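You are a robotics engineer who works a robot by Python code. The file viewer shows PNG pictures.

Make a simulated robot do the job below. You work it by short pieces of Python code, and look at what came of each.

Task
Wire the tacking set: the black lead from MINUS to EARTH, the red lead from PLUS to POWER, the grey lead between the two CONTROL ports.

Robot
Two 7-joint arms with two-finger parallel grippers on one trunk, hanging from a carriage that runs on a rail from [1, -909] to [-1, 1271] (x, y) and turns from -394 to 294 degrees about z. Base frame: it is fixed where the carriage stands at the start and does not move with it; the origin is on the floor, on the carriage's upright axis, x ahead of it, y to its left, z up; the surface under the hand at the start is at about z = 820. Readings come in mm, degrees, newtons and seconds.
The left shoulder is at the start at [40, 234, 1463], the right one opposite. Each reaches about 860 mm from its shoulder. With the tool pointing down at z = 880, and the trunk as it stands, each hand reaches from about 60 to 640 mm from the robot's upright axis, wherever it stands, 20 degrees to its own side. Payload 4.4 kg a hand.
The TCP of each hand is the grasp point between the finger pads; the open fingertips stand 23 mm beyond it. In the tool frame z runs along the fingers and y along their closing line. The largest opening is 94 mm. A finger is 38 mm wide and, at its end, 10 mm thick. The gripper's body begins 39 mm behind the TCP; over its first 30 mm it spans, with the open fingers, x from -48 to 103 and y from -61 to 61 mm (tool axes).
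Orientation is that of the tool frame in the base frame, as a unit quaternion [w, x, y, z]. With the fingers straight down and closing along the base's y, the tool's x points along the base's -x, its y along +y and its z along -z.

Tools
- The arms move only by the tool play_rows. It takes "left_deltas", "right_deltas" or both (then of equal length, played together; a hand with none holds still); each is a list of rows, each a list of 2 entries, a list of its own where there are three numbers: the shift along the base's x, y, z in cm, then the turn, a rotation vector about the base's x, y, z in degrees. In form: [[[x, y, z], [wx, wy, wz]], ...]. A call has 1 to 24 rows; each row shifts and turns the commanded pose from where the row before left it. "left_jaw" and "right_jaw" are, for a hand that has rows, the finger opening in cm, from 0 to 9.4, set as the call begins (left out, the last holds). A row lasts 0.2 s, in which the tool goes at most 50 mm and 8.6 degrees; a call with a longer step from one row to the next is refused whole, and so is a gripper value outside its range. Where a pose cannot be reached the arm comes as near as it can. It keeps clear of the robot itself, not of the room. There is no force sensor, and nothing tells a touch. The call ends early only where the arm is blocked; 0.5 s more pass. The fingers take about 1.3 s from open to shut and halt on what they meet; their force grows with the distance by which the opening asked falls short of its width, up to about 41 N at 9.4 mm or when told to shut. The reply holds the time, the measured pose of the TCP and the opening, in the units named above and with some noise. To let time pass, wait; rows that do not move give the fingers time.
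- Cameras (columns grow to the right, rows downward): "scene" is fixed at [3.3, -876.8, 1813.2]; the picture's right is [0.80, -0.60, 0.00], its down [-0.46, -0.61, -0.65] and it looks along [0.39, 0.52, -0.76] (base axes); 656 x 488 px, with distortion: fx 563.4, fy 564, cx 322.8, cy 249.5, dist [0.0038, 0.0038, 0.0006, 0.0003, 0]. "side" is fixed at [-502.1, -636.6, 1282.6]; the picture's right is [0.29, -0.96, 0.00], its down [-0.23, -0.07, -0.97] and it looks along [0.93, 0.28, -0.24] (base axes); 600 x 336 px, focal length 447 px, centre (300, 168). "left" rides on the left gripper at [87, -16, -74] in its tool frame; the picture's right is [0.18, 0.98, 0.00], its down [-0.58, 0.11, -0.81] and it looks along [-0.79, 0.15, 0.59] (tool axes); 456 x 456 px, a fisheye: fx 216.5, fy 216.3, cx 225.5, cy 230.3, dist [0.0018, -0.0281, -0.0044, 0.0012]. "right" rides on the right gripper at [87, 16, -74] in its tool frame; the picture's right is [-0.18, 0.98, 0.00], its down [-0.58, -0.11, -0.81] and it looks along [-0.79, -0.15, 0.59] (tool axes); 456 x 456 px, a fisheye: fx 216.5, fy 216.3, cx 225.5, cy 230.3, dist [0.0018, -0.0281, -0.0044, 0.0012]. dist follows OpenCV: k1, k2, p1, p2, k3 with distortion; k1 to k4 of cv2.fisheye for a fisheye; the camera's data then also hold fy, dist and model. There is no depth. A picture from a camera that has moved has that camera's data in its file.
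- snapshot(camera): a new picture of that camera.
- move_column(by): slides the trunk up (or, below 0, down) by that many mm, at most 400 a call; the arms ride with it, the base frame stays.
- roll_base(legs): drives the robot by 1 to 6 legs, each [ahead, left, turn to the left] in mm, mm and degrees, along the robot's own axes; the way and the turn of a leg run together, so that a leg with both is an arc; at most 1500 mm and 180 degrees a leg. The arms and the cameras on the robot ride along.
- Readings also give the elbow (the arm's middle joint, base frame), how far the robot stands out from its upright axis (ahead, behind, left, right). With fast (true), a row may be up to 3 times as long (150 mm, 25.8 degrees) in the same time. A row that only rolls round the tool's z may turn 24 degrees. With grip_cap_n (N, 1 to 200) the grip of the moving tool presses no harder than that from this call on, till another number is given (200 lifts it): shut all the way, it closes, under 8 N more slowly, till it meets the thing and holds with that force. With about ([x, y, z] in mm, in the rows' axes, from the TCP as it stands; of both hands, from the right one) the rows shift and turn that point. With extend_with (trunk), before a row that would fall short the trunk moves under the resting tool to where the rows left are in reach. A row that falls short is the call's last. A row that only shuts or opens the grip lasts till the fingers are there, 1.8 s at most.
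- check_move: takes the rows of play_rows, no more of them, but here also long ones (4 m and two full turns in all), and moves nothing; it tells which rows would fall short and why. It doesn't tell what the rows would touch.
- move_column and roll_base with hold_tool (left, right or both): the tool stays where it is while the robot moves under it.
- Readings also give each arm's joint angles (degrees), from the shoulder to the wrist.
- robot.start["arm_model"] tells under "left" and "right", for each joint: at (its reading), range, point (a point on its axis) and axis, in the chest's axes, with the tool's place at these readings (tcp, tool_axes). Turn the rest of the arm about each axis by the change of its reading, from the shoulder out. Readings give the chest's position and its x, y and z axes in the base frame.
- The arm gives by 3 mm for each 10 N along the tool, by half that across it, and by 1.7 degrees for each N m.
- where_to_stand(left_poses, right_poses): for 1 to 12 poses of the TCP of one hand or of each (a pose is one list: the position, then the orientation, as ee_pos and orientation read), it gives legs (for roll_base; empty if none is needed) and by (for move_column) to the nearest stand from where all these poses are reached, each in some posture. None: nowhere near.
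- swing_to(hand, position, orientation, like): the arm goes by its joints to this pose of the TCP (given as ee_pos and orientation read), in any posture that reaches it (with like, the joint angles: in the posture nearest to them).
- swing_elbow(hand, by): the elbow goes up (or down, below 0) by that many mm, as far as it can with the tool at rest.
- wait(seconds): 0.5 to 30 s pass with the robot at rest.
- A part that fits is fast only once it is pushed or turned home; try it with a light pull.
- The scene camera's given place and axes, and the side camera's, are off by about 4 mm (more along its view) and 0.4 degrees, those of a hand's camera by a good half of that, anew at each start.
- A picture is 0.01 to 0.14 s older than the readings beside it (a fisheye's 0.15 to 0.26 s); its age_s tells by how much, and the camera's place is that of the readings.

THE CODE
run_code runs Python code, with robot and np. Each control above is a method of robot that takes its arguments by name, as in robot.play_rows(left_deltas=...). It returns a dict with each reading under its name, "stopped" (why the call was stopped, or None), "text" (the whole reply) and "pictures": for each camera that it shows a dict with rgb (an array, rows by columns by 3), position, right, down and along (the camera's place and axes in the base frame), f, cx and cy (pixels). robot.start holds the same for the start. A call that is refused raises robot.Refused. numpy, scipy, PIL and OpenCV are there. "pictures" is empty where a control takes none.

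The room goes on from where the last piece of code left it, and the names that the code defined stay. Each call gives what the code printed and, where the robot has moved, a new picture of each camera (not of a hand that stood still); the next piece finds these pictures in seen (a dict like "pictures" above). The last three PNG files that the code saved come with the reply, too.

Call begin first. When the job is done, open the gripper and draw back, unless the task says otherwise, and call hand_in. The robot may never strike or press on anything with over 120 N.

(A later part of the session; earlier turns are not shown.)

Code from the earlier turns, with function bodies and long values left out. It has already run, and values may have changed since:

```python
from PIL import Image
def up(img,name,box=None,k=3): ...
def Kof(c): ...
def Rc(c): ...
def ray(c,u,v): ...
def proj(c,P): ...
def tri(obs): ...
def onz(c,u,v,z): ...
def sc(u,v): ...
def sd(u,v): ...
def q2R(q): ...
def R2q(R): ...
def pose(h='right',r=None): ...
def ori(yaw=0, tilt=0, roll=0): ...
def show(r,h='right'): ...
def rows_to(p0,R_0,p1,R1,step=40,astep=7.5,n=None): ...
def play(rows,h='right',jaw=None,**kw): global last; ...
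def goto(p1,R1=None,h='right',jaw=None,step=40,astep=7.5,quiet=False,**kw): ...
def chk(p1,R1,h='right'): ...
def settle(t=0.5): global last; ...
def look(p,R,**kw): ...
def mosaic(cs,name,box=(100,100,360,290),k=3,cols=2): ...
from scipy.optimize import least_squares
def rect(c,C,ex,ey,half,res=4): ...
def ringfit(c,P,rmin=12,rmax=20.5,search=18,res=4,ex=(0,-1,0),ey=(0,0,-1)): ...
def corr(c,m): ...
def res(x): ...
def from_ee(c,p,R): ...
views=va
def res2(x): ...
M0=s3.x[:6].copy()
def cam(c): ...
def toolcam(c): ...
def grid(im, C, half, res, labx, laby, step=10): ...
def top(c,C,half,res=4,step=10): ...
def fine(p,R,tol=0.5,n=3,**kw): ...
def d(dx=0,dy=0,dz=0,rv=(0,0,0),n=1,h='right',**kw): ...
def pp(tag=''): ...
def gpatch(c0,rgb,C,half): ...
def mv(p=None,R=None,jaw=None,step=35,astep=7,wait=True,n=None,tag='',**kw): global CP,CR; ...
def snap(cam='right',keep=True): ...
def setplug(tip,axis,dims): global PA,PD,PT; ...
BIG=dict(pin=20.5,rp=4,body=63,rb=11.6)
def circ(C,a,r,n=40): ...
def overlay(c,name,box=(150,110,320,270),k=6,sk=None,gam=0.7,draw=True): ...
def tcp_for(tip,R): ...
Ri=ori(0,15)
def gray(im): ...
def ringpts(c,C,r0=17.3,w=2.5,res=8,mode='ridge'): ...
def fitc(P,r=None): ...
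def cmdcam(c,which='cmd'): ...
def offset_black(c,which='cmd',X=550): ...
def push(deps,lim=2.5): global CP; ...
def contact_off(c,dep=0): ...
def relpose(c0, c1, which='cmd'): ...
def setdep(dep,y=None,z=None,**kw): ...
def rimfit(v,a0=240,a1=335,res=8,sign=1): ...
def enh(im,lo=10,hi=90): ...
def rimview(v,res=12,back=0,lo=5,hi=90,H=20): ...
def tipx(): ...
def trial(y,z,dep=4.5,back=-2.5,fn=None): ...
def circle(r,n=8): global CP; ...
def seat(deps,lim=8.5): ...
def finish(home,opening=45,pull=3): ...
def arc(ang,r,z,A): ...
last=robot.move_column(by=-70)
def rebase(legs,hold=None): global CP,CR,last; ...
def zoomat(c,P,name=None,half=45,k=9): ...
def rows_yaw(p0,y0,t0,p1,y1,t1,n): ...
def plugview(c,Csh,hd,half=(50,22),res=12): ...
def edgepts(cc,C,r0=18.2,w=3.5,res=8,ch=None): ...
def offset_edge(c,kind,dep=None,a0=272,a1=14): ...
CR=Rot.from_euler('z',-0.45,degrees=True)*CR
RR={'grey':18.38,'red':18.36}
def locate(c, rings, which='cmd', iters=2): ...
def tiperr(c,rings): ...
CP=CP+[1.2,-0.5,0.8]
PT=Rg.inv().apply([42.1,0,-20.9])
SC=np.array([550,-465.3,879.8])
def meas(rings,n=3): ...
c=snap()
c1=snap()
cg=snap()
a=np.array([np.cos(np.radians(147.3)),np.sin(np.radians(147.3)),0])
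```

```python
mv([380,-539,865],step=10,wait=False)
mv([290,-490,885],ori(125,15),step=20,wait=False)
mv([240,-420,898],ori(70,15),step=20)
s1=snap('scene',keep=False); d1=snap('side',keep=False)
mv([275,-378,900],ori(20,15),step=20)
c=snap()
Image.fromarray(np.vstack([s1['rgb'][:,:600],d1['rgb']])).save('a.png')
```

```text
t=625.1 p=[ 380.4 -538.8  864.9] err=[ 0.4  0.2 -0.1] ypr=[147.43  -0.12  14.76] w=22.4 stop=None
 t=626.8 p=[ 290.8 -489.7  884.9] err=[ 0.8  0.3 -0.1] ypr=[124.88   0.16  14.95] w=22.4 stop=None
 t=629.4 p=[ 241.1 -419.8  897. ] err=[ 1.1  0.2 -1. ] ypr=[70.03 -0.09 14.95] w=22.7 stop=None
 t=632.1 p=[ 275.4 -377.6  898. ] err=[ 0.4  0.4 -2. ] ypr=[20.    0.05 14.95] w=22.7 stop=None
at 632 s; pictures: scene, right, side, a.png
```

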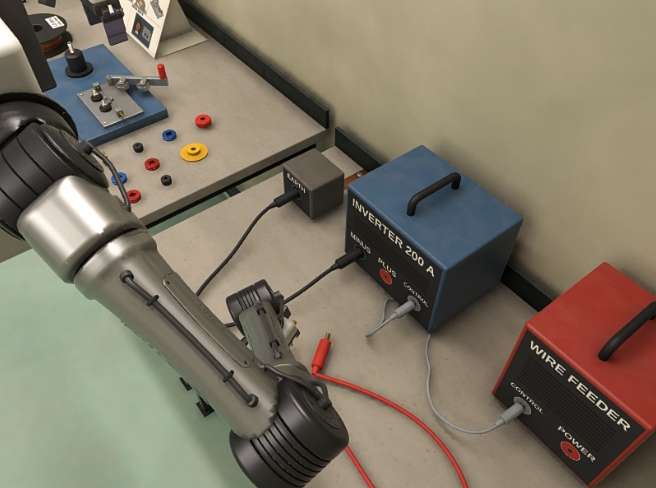

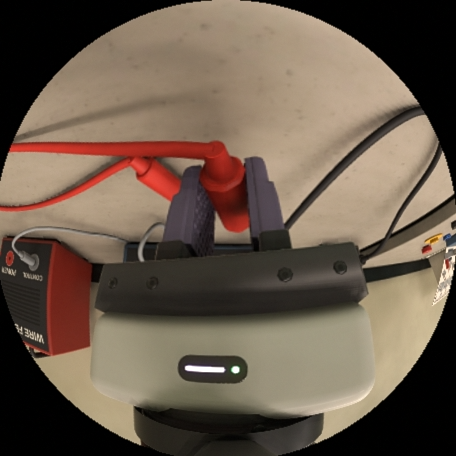

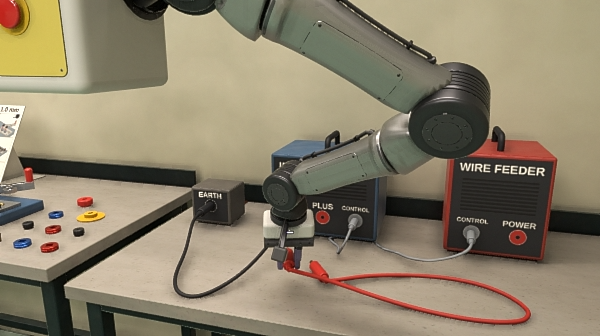

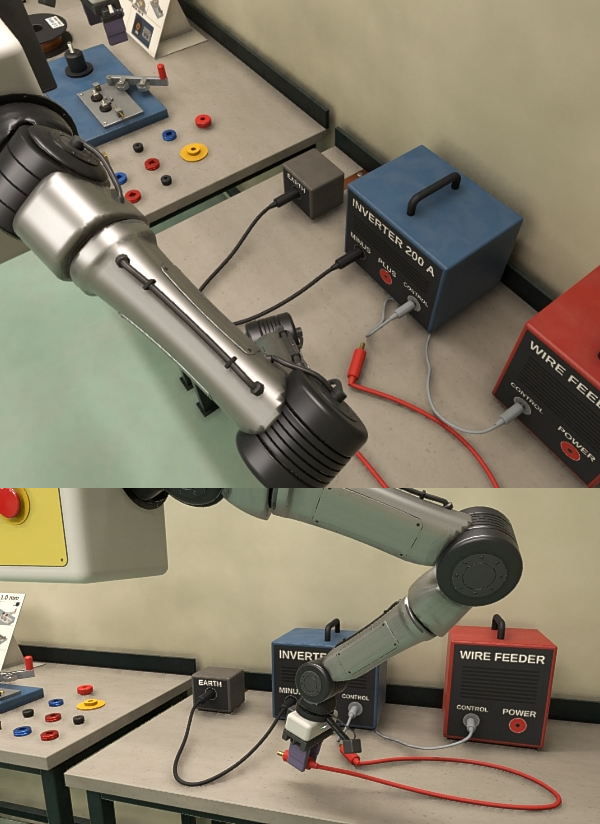

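```python
SP=np.array([550,-379.8,879.8]); Ri=ori(0,15)
mv([330,-380,915],ori(5,15),step=10)
p_cmd,R_cmd=CP.copy(),CR
rebase([[0,150,0]],hold='right')
mv([400,-379.8,910],Ri,step=10)
mv(tcp_for(SP+[-40,0,0],Ri),Ri,step=8)
c=snap(); print(last['stands out'])
RP=[(SP,'red',250,20)]
try: tiperr(c,RP)
except Exception as ex: print(ex)
overlay(c,'b.png',(160,110,300,270),6,sk=SP)
```

```text
t=634.2 p=[ 330.4 -378.7  912.9] err=[ 0.4  1.3 -2.1] ypr=[ 5.11  0.14 14.97] w=22.7 stop=None
None [0.1, 41.0, 0.2] [-0.6, 42.3, 1396.3]
t=638.7 right p=[ 331.  -379.   912.4] yaw/roll/tilt=5.1,0.1,15.0 w=22.6 stopped=None j=[26.6, 74.7, -77.3, 110.2, 37.7, -41.7, 52.2]
 t=641.0 p=[ 401.3 -380.1  910.8] err=[ 1.3 -0.3  0.8] ypr=[-0.14 -0.21 15.29] w=22.6 stop=None
 t=643.1 p=[ 444.7 -379.   899.8] err=[1.14 0.8  2.08] ypr=[-0.14 -0.21 15.29] w=22.6 stop=None
[479.0, 94.0, 679.0, 625.0]
   tip rel. socket [-72.4    6.51  12.84] hand-cmd [-32.4    6.51  12.84] 0.75 33
at 643 s; pictures: scene, right, left, side, b.png
```

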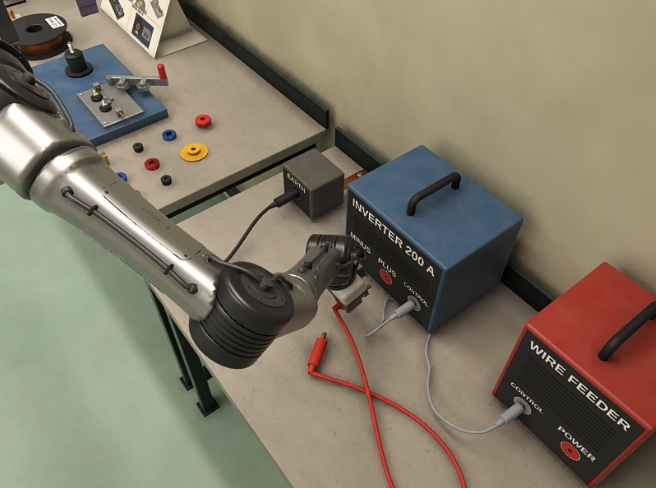

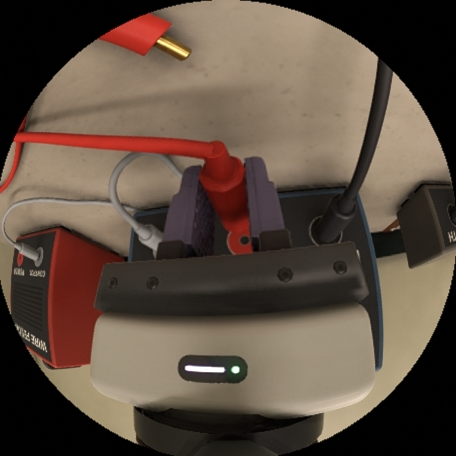

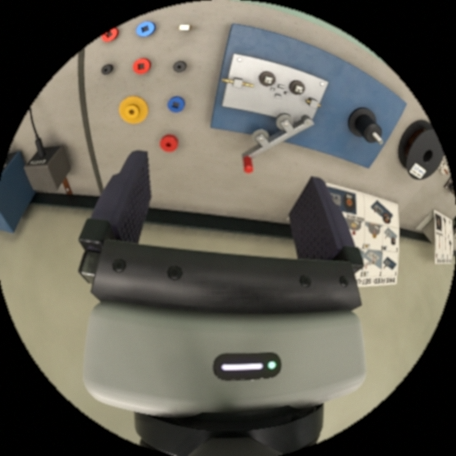

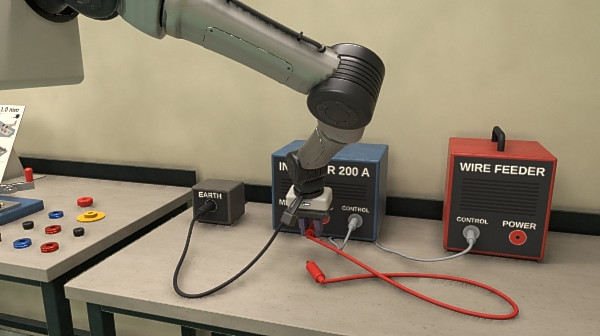

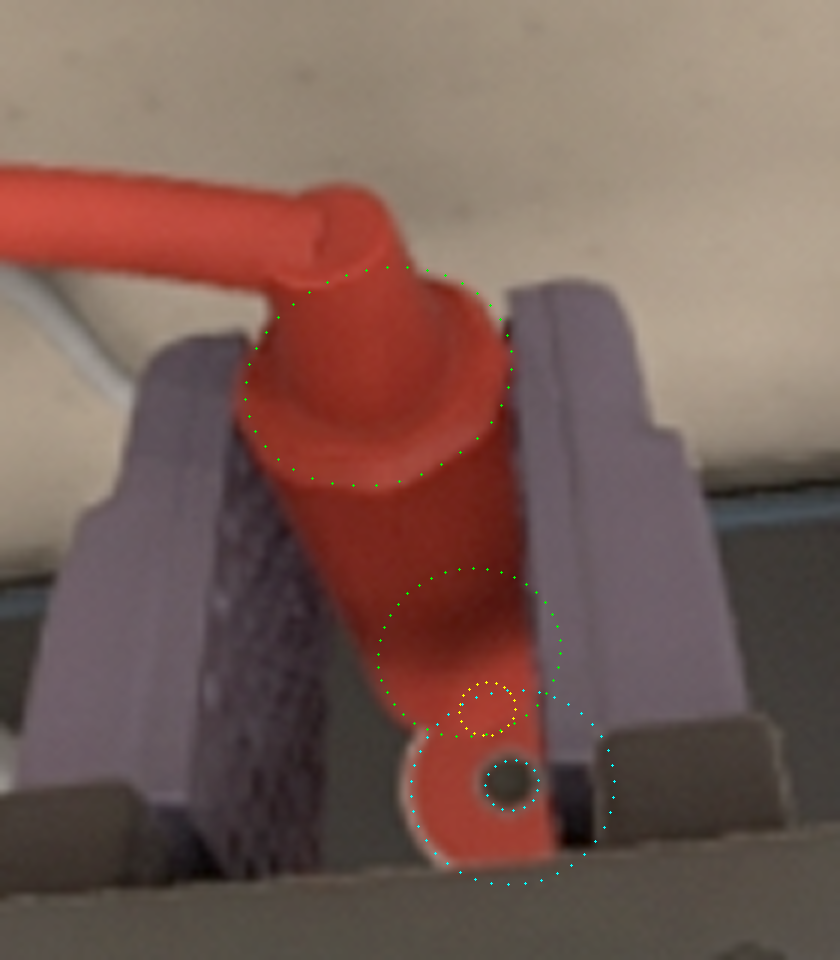

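```python
print('rimfit cg',rimfit(cg,240,320),'carry',rimfit(views[-2],240,320))
Image.fromarray(np.hstack([rimview(cg),rimview(views[-2]),rimview(views[-1])])).save('a.png')
def loc2(c,C,kind,a0,a1,dx=0.0,iters=2):
    p,R=c['cmd']; p=p+[dx,0,0]; C=np.asarray(C,float)
    for it in range(iters):
        cc=corr(from_ee(c,p,R),M0)
        P=edgepts(cc,C,18.4,3,ch=0 if kind=='red' else None); r0=RR[kind]
        a=np.degrees(P[:,0]); ok=(((a-a0)%360)<=((a1-a0)%360 or 360))&(P[:,2]>8); P=P[ok]
        X=np.c_[-P[:,1]*np.cos(P[:,0]),-P[:,1]*np.sin(P[:,0])]
        s_=least_squares(lambda t:np.linalg.norm(X+t,axis=1)-r0,np.zeros(2),loss='cauchy',f_scale=0.25); p=p+[0,*s_.x]
    e=p+R.apply(PT)-C; print('   tip rel',e.round(2),'sd',np.std(s_.fun).round(2),len(P),'read',round(tipx(),1)); return e
mv(tcp_for(SP+[-12,0,-0.5],Ri),Ri,step=6)
c=snap(); loc2(c,SP,'red',250,20,0.5)
ringim=grid(enh(rect(cam(c),SP,[0,-1,0],[0,0,-1],25,14),2,98),SP,25,14,lambda a:-a,lambda b:-b,5)
Image.fromarray(ringim).save('c.png')
overlay(c,'b.png',(160,110,300,270),6,sk=SP)
print(RR)
```

```text
rimfit cg (np.float64(-0.9097527639379948), np.float64(-0.22788401343264988), np.float64(0.21162109185721434)) carry (np.float64(-0.975216610945351), np.float64(-0.46306252141775905), np.float64(0.18975511982148527))
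 t=645.1 p=[ 473.  -379.2  898.1] err=[1.44 0.6  0.88] ypr=[-0.14 -0.21 15.29] w=22.6 stop=None
   tip rel [-11.5    0.28   1.5 ] sd 0.15 33 read -10.5
{'grey': 18.38, 'red': 18.36}
at 645 s; pictures: scene, right, side, a.png, c.png, b.png
```

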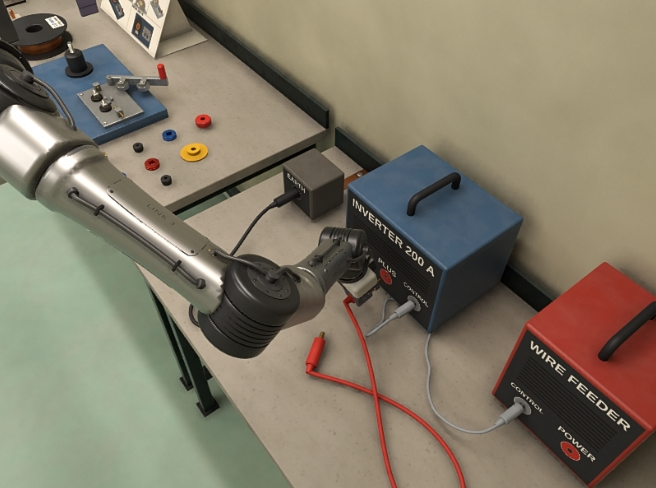

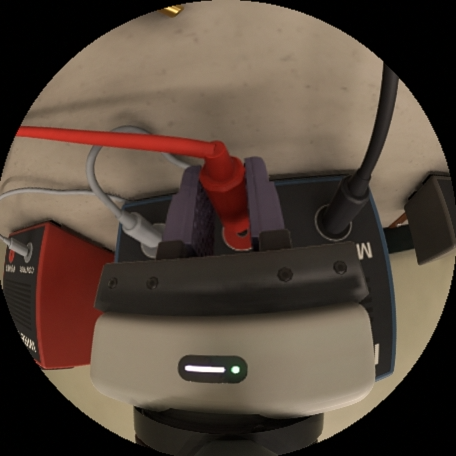

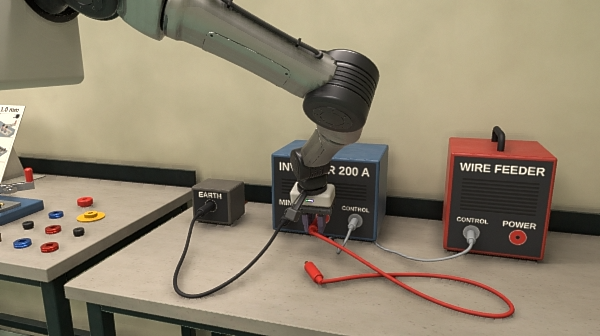

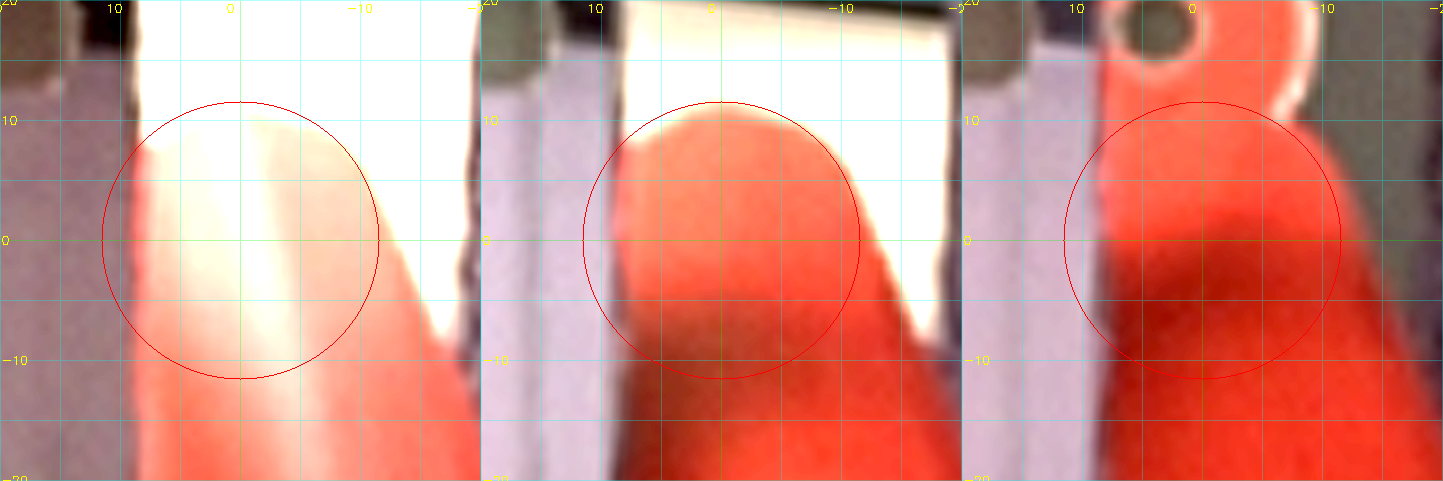

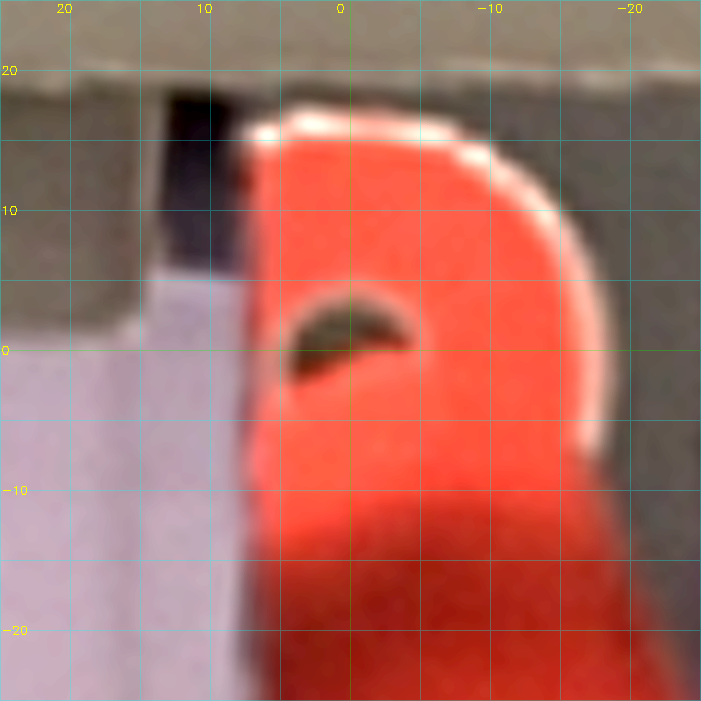

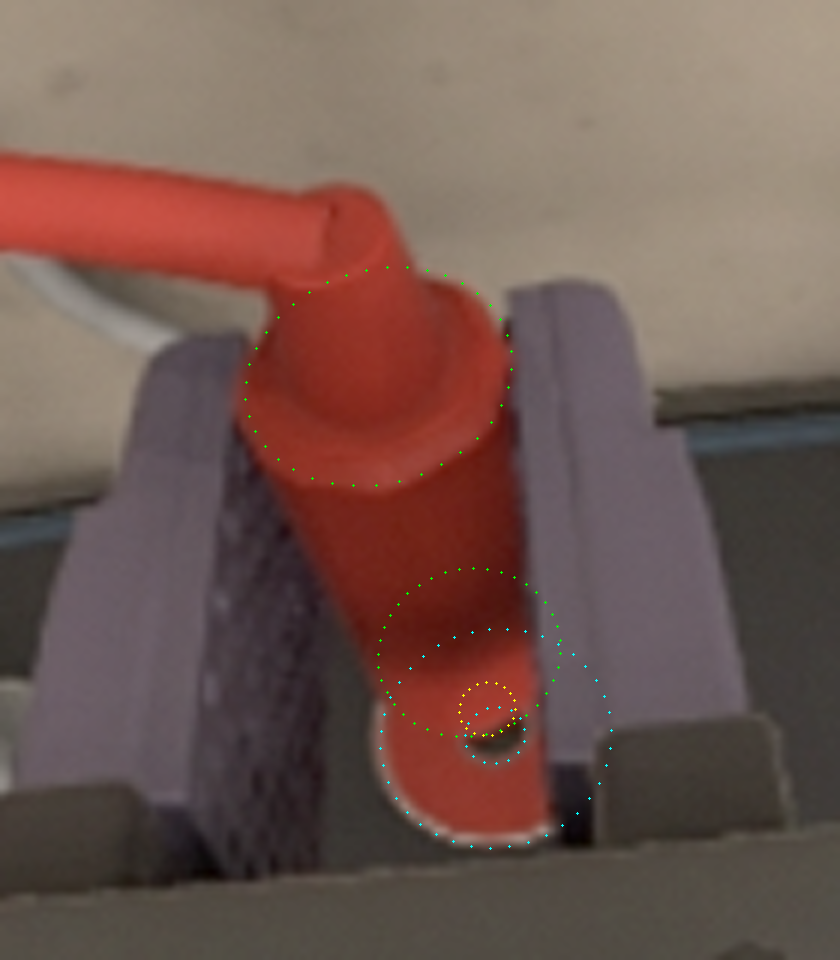

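```python
setdep(-4,y=CP[1]+0.25,z=CP[2]-0.7,step=3); c=snap(); e=loc2(c,SP,'red',250,20,1.0)
setdep(-1,y=CP[1]+np.clip(0.6-e[1],-.6,.6),z=CP[2]+np.clip(0.5-e[2],-.6,.6)); c1=snap(); e=loc2(c1,SP,'red',250,20,1.0)
setdep(3); c2=snap(); e=loc2(c2,SP,'red',250,20,tipx()-3)
setdep(5); c3=snap(); e=loc2(c3,SP,'red',250,20,tipx()-5)
Image.fromarray(np.hstack([overlay(x,None,(190,150,270,260),5,sk=SP) for x in (c,c1,c2,c3)])).save('b.png')
```

```text
t=646.4 p=[ 478.6 -379.7  899.4] err=[-0.96 -0.15  2.88] ypr=[-0.14 -0.21 15.29] w=22.6 stop=None
   tip rel [-3.    0.44  0.72] sd 0.15 33 read -4.9
 t=647.9 p=[ 483.2 -379.4  897.6] err=[ 0.64 -0.01  1.3 ] ypr=[-0.14 -0.21 15.29] w=22.6 stop=None
   tip rel [0.   0.55 0.88] sd 0.17 33 read -0.3
 t=649.0 p=[ 486.5 -380.2  898.6] err=[-0.06 -0.81  2.3 ] ypr=[-0.14 -0.21 15.29] w=22.6 stop=None
   tip rel [3.03 0.26 1.22] sd 0.13 33 read 3.0
 t=650.0 p=[ 489.2 -378.2  897.7] err=[0.64 1.19 1.4 ] ypr=[-0.03 -0.23 14.95] w=22.6 stop=None
   tip rel [ 5.63  0.58 -0.09] sd 0.18 33 read 5.6
at 650 s; pictures: scene, right, side, b.png
```

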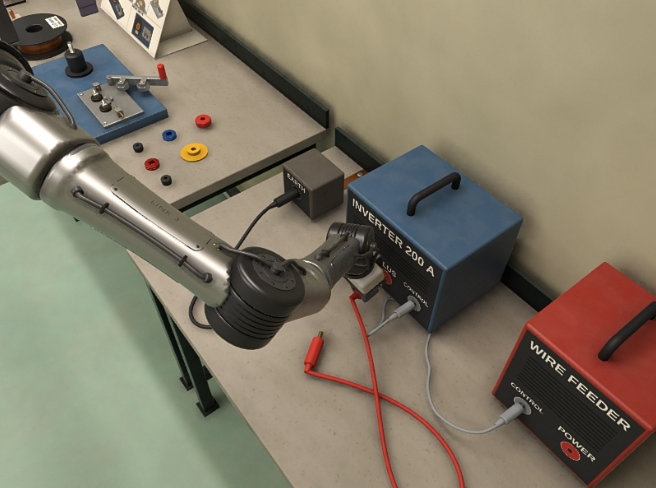

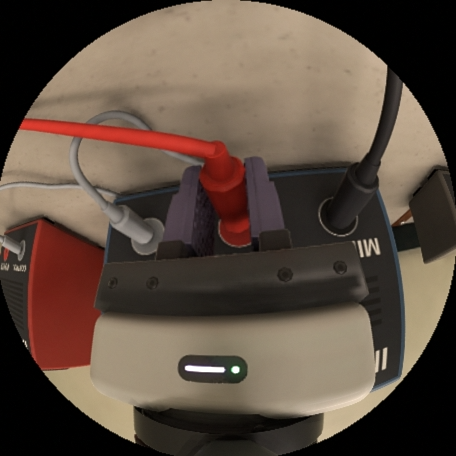

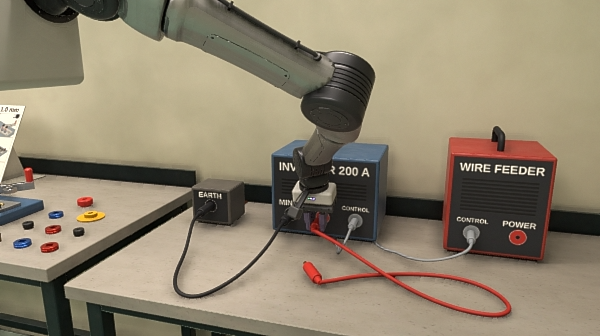

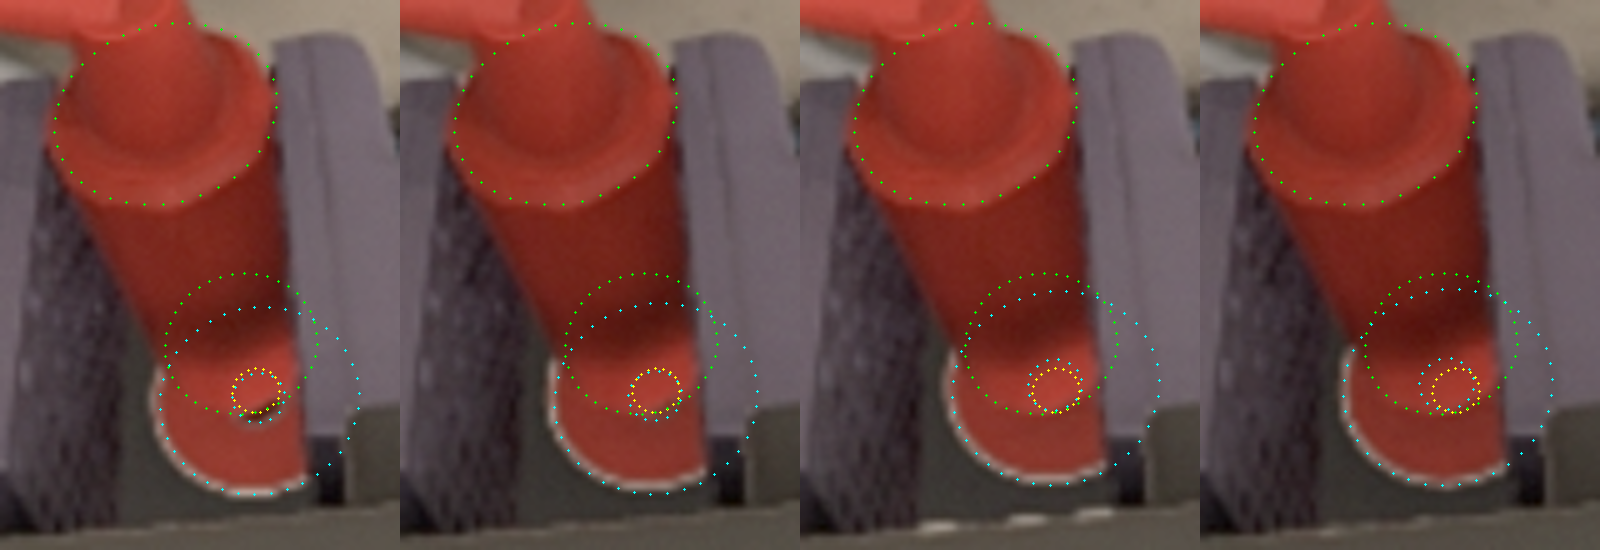

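```python
SM=np.array([550,-295.1,879.8])
RP=[(SP,'red',250,20),(SC,'grey',110,230),(SC,'grey',310,345),(SM,'black',225,60)]
for x in (c,c1,c2,c3): tiperr(x,RP)
circle(0.9); c4=snap(); tiperr(c4,RP); print(tipx())
```

```text
tip rel. socket [-4.38  0.24  0.96] hand-cmd [-0.38 -0.01  2.16] 0.23 90
   tip rel. socket [-0.65  0.33  0.95] hand-cmd [ 0.35 -0.08  2.37] 0.34 93
   tip rel. socket [ 3.18 -0.07  1.06] hand-cmd [ 0.18 -0.48  2.48] 0.81 108
   tip rel. socket [ 5.07  0.45 -0.04] hand-cmd [0.07 0.04 1.38] 0.62 110
   tip rel. socket [ 5.11  0.63 -0.06] hand-cmd [0.11 0.22 1.36] 0.58 111
5.62641368475613
at 653 s; pictures: scene, side
```

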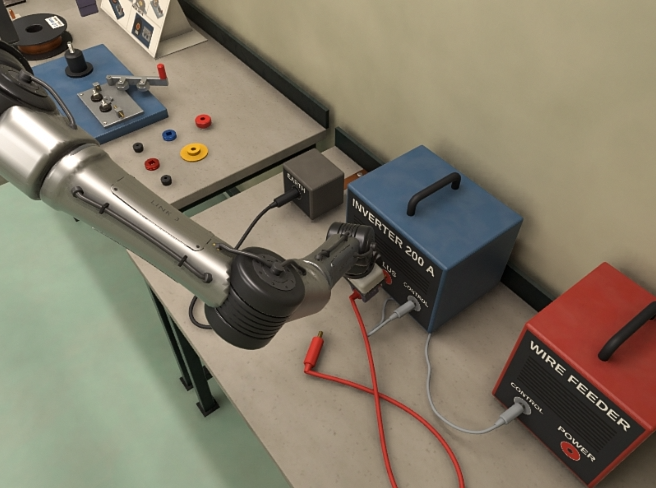

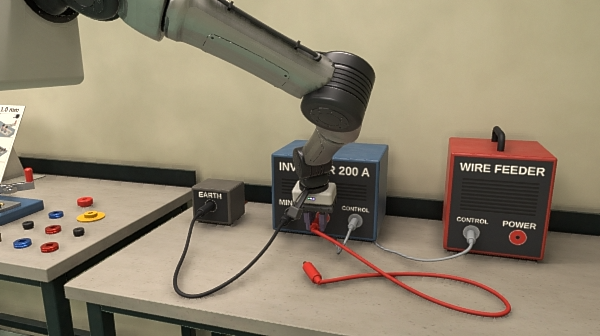

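```python
setdep(5,z=CP[2]-0.3)
for dep in (9,13,17,21,24):
    setdep(dep,tag=f'dep {dep}'); c=snap(); e=tiperr(c,RP); print('      read',round(tipx(),1))
    if last['stopped'] or dep-e[0]>7: break
overlay(c,'b.png',(160,110,300,270),6,sk=SP); print(last['stands out'])
```

```text
t=653.4 p=[ 489.2 -378.   897.8] err=[0.64 1.39 1.8 ] ypr=[-0.03 -0.23 14.95] w=22.6 stop=None
dep 9 t=654.7 p=[ 492.  -379.7  896.7] err=[-0.56 -0.31  0.7 ] ypr=[-0.14 -0.21 14.82] w=22.6 stop=None
   tip rel. socket [ 8.49  0.31 -0.6 ] hand-cmd [-0.51 -0.11  1.12] 0.3 112
      read 8.4
dep 13 t=655.9 p=[ 494.2 -378.5  896.6] err=[-2.36  0.89  0.6 ] ypr=[-0.03 -0.23 14.82] w=22.6 stop=None
   tip rel. socket [10.49  0.27 -0.75] hand-cmd [-2.51 -0.15  0.97] 0.21 112
      read 10.6
dep 17 t=657.1 p=[ 498.8 -378.8  896.4] err=[-1.76  0.59  0.4 ] ypr=[-0.03 -0.23 14.82] w=22.6 stop=None
   tip rel. socket [15.27  0.29 -0.66] hand-cmd [-1.73 -0.13  1.06] 0.19 112
      read 15.2
dep 21 t=658.3 p=[ 500.8 -379.2  897.1] err=[-3.76  0.19  1.1 ] ypr=[-0.03 -0.23 14.82] w=22.6 stop=None
   tip rel. socket [16.98  0.3  -0.64] hand-cmd [-4.02 -0.11  1.08] 0.18 112
      read 17.2
dep 24 t=659.4 p=[ 501.7 -379.2  897.5] err=[-5.86  0.19  1.5 ] ypr=[-0.03 -0.23 14.7 ] w=22.6 stop=None
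   tip rel. socket [17.76  0.26 -0.69] hand-cmd [-6.24 -0.15  1.03] 0.2 112
      read 18.0
[536.0, 94.0, 679.0, 598.0]
at 659 s; pictures: scene, right, side, b.png
```

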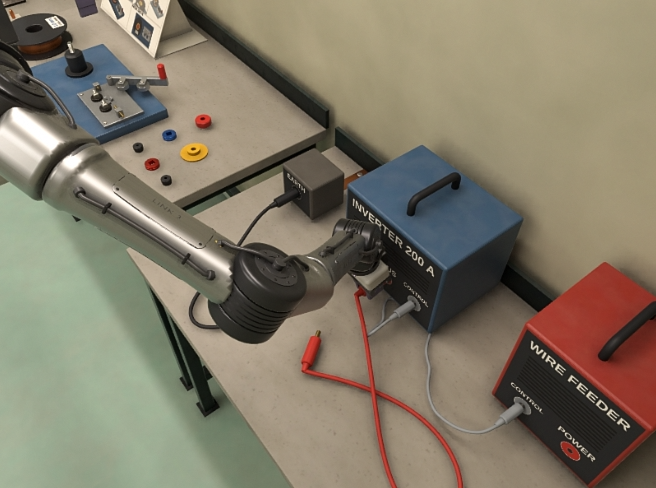

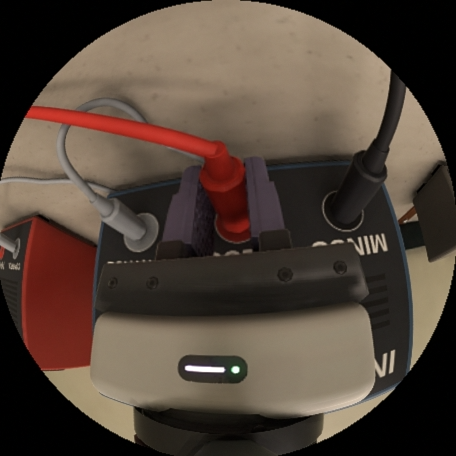

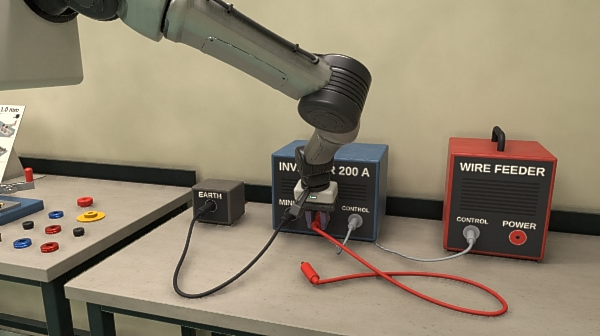

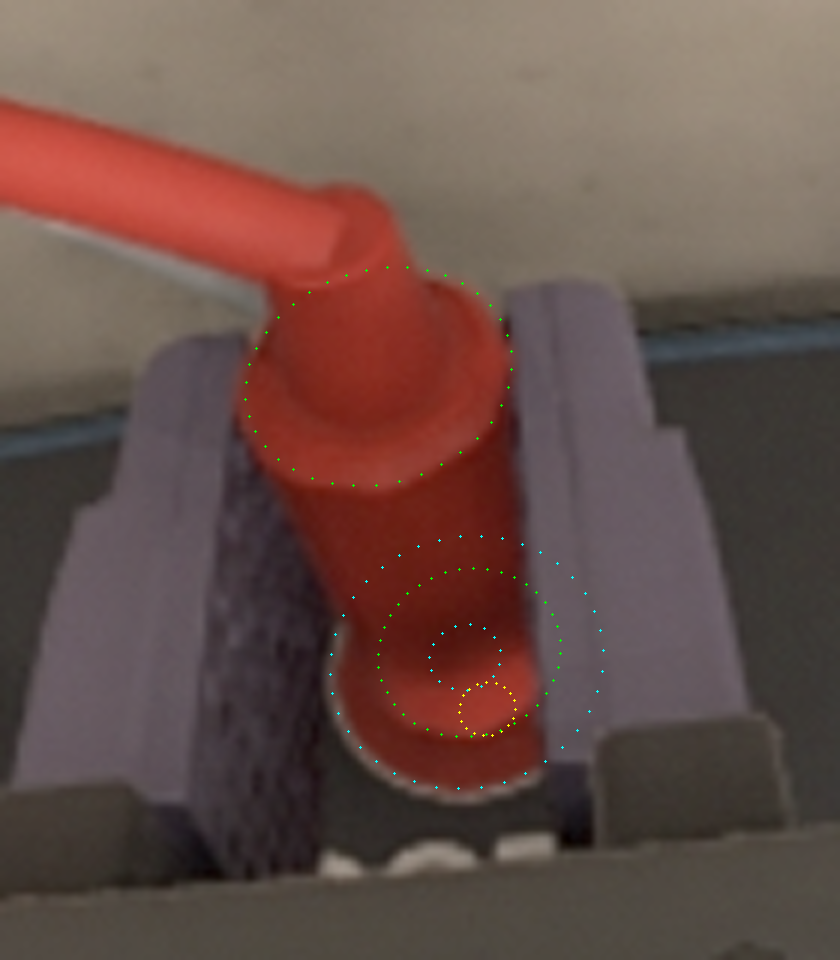

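```python
circle(0.9); c=snap(); tiperr(c,RP); print(round(tipx(),1))
for dep in (26,28):
    setdep(dep,tag=f'dep {dep}'); c=snap(); e=tiperr(c,RP); print('      read',round(tipx(),1))
    if last['stopped']: break
circle(0.9); c=snap(); tiperr(c,RP); print(round(tipx(),1))
overlay(c,'b.png',(160,110,300,270),6,sk=SP); print(last['stands out'])
```

```text
tip rel. socket [18.2   0.25 -0.67] hand-cmd [-5.8  -0.16  1.05] 0.21 112
18.0
dep 26 t=663.0 p=[ 501.8 -378.7  897.4] err=[-7.76  0.69  1.4 ] ypr=[-0.03 -0.23 14.59] w=22.6 stop=None
   tip rel. socket [18.31  0.25 -0.67] hand-cmd [-7.69 -0.16  1.05] 0.2 112
      read 18.1
dep 28 t=664.0 p=[ 503.2 -379.2  897.1] err=[-8.36  0.19  1.1 ] ypr=[ 0.1  -0.13 14.59] w=22.6 stop=None
   tip rel. socket [19.06  0.27 -0.66] hand-cmd [-8.94 -0.14  1.06] 0.18 112
      read 19.5
   tip rel. socket [22.13  0.19 -0.68] hand-cmd [-5.87 -0.23  1.04] 0.27 112
22.5
[541.0, 94.0, 679.0, 596.0]
at 667 s; pictures: scene, right, side, b.png
```

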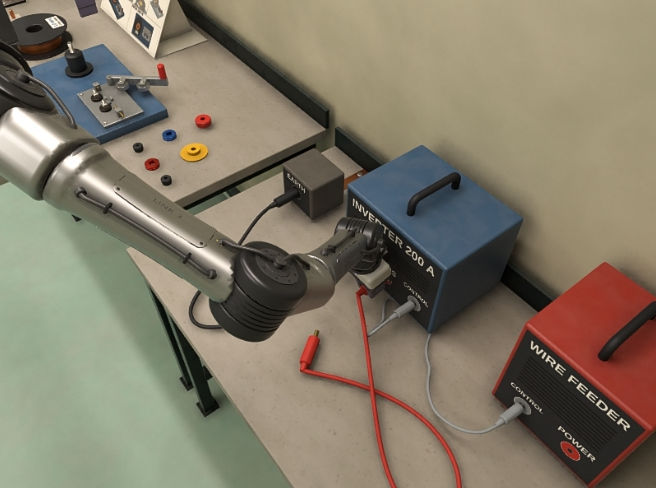

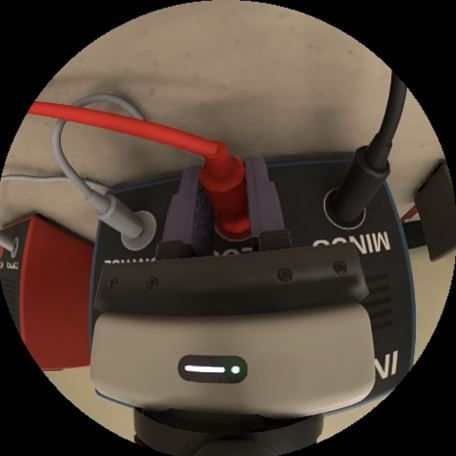

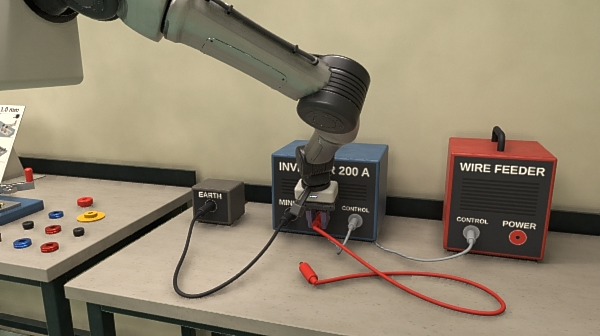

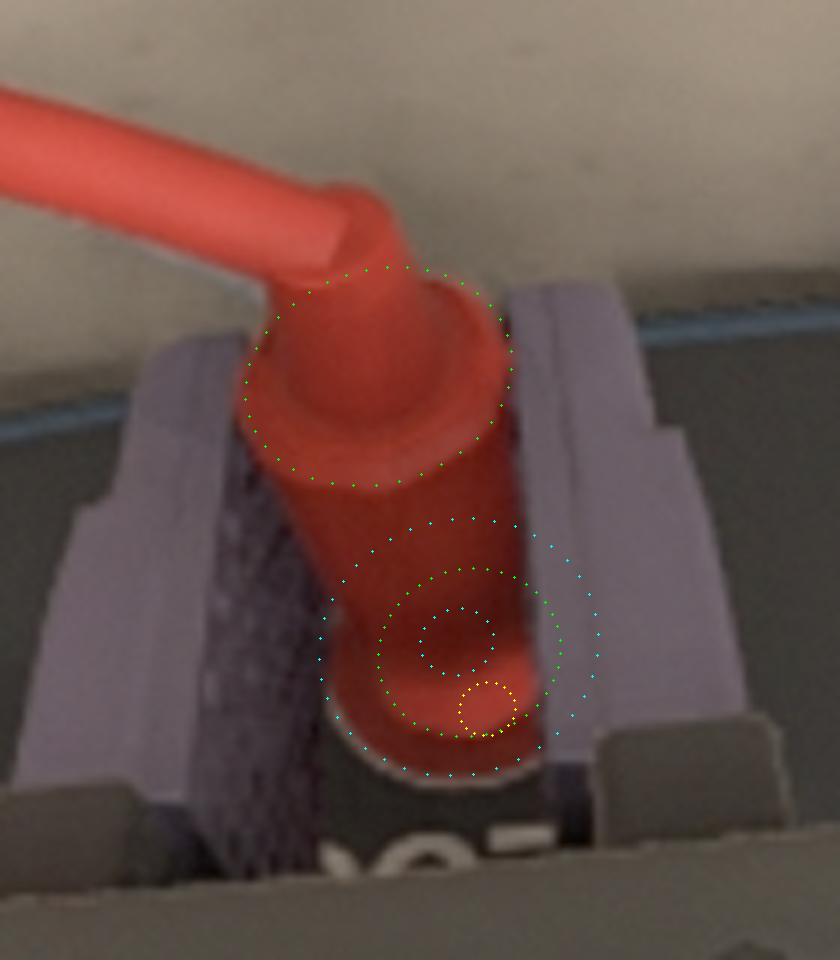

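```python
for dep in (30,32):
    setdep(dep,tag=f'dep {dep}'); c=snap(); e=tiperr(c,RP); print('      read',round(tipx(),1))
    if last['stopped']: break
circle(0.9); c=snap(); tiperr(c,RP); print(round(tipx(),1))
overlay(c,'b.png',(160,110,300,270),6,sk=SP); print(last['stands out'])
```

```text
dep 30 t=667.9 p=[ 506.8 -379.3  897.7] err=[-6.76  0.09  1.7 ] ypr=[-0.01 -0.11 14.59] w=22.6 stop=None
   tip rel. socket [23.37  0.2  -0.72] hand-cmd [-6.63 -0.21  1.  ] 0.35 112
      read 23.1
dep 32 t=668.8 p=[ 506.8 -379.3  897.7] err=[-8.76  0.09  1.7 ] ypr=[ 0.1  -0.13 14.59] w=22.6 stop=None
   tip rel. socket [23.37  0.2  -0.74] hand-cmd [-8.63 -0.22  0.98] 0.34 112
      read 23.1
   tip rel. socket [23.4   0.18 -0.79] hand-cmd [-8.6  -0.23  0.94] 0.35 112
23.1
[542.0, 94.0, 679.0, 595.0]
at 671 s; pictures: scene, side, b.png
```

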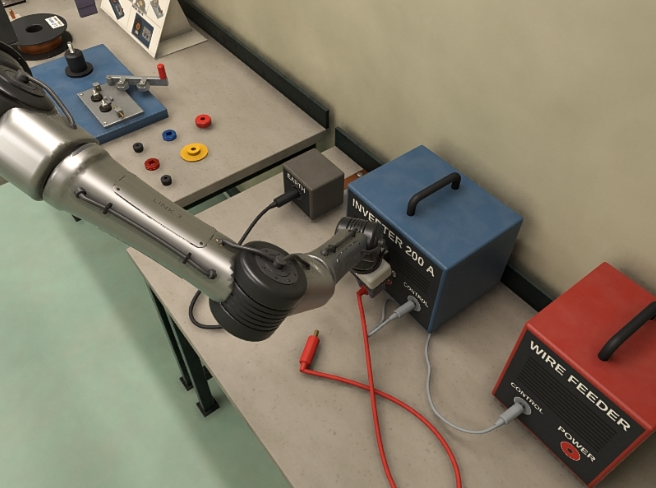

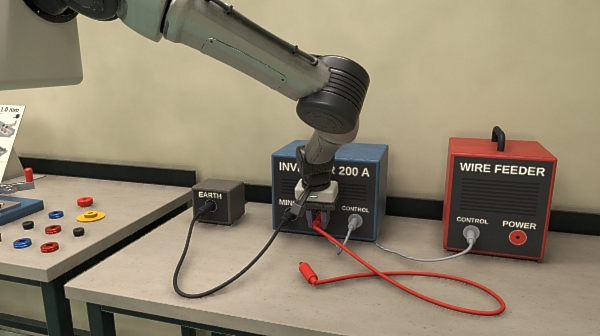

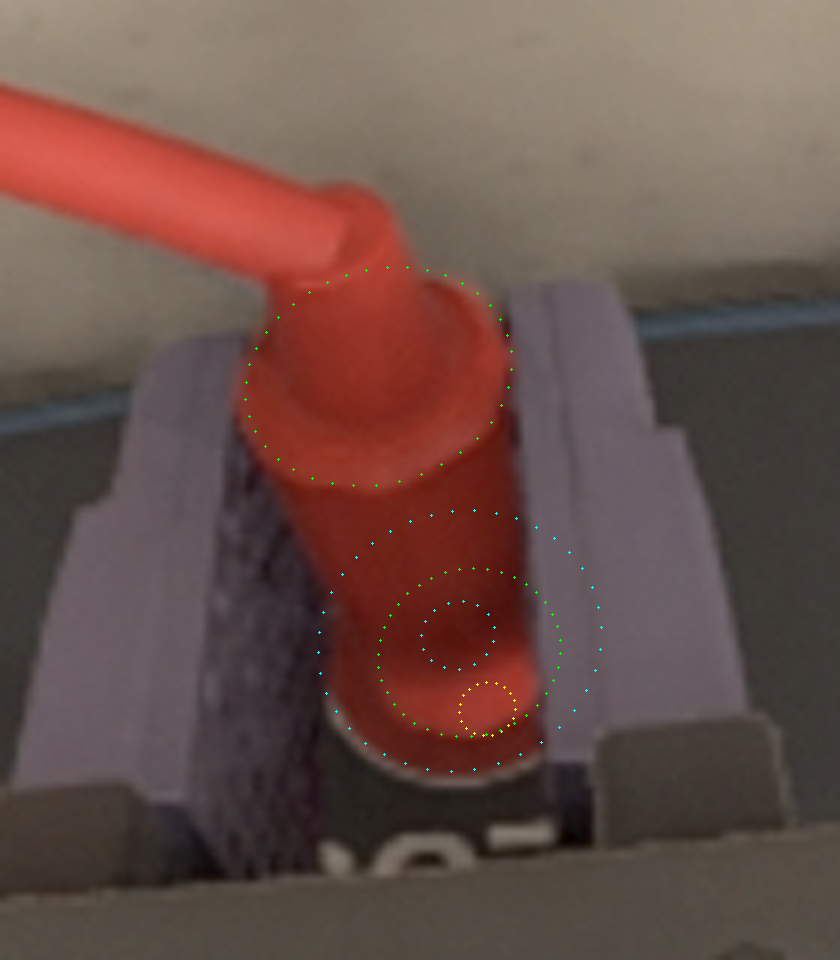

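```python
finish(23.2,45,3)
mv([490,-338,975],ori(0,10),jaw=70,step=20)
print(last['stands out'])
c=snap()
Image.fromarray(top(cam(c),[505,-380,880],(130,60),6,10)).save('c.png')
```

```text
neutral t=672.9 p=[ 506.8 -379.2  897.5] err=[0.04 0.19 1.5 ] ypr=[-0.14 -0.21 14.82] w=22.6 stop=None
pull t=674.0 p=[ 506.7 -379.1  897.4] err=[2.94 0.29 1.4 ] ypr=[-0.03 -0.23 14.95] w=22.6 stop=None
repress t=675.4 p=[ 506.8 -379.3  897.6] err=[-5.96  0.09  1.6 ] ypr=[-0.01 -0.11 14.7 ] w=22.6 stop=None
neutral t=676.6 p=[ 506.8 -379.3  897.5] err=[-0.46  0.09  1.5 ] ypr=[-0.13 -0.1  14.82] w=22.6 stop=None
tip depth neutral/pull/repress 23.18565480543998 23.12641368475613 23.149852044517274
 t=678.4 p=[ 506.8 -379.2  897.5] err=[-0.46  0.19  1.5 ] ypr=[-0.13 -0.1  14.82] w=45.4 stop=None
 t=680.6 p=[ 499.8 -379.8  942. ] err=[ 0.54 -0.41  1.  ] ypr=[-0.13 -0.1  14.82] w=45.4 stop=None
 t=682.7 p=[ 491.9 -336.8  975.2] err=[1.9 1.2 0.2] ypr=[-0.11  0.01 10.33] w=70.1 stop=None
[530.0, 94.0, 679.0, 617.0]
at 683 s; pictures: scene, right, side, c.png
```

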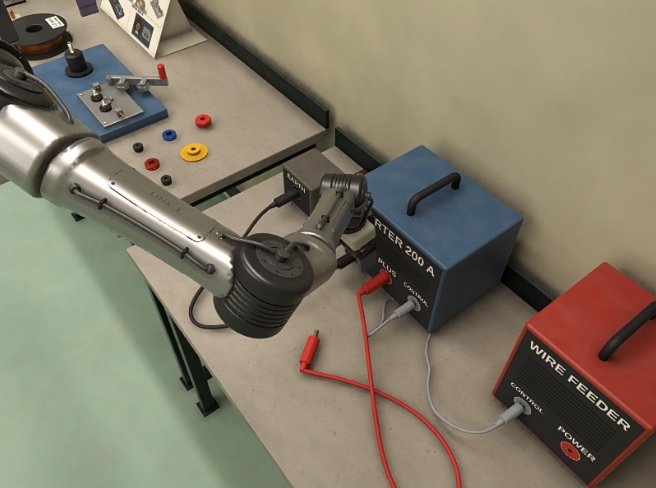

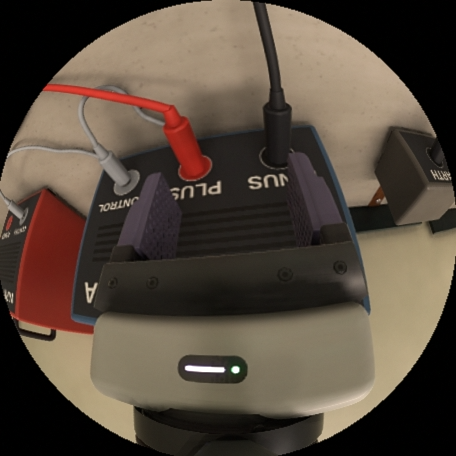

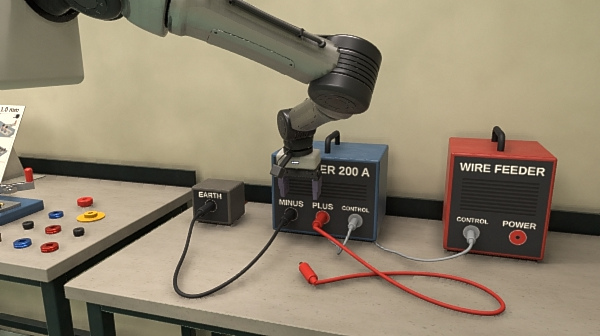

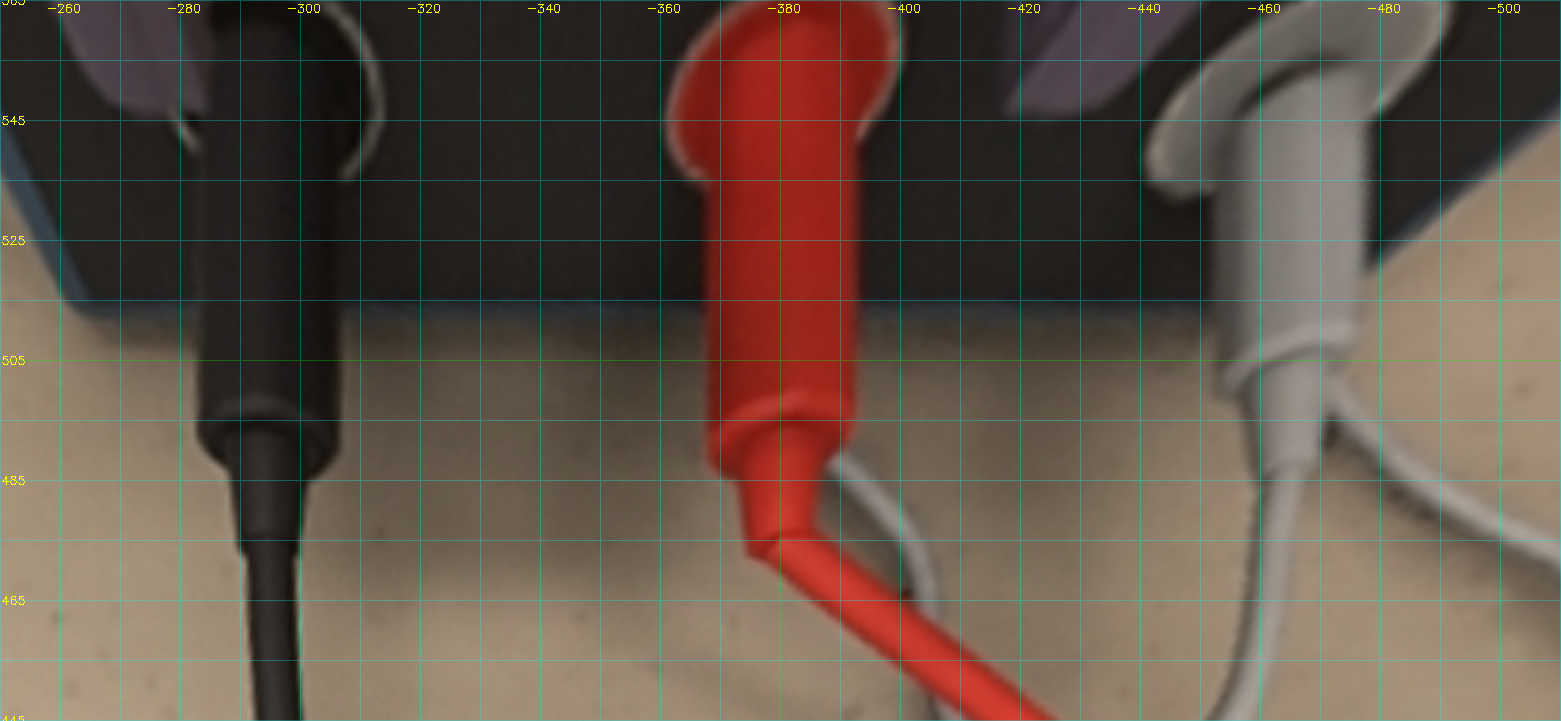

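```python
def lookplug(y):
    mv([490,y+16,945],ori(0,0),step=25)
    c=snap(); return c
cmpv=[lookplug(y) for y in (-379.8,-295.1,-59.8)]
ims=[]
for c,y in zip(cmpv,(-379.8,-295.1,-59.8)):
    C=np.array([520,y,879.8]); im=rect(cam(c),C,[0,-1,0],[-1,0,0],(25,55),9)
    im=(255*(np.clip(im/255.,0,1))**0.55).astype(np.uint8)
    ims.append(grid(im,C,(25,55),9,lambda a:-a,lambda b:C[0]-b,5))
Image.fromarray(np.hstack(ims)).save('c.png')
```

```text
t=684.0 p=[ 492.4 -362.9  946.8] err=[2.4 0.9 1.8] ypr=[-0.    0.   -0.11] w=70.1 stop=None
 t=685.8 p=[ 491.3 -277.5  945. ] err=[1.3 1.6 0. ] ypr=[-0.    0.11 -0.11] w=70.1 stop=None
 t=688.7 p=[491.2 -44.  946.6] err=[ 1.2 -0.2  1.6] ypr=[-0.    0.11 -0.11] w=70.1 stop=None
at 689 s; pictures: scene, right, side, c.png
```

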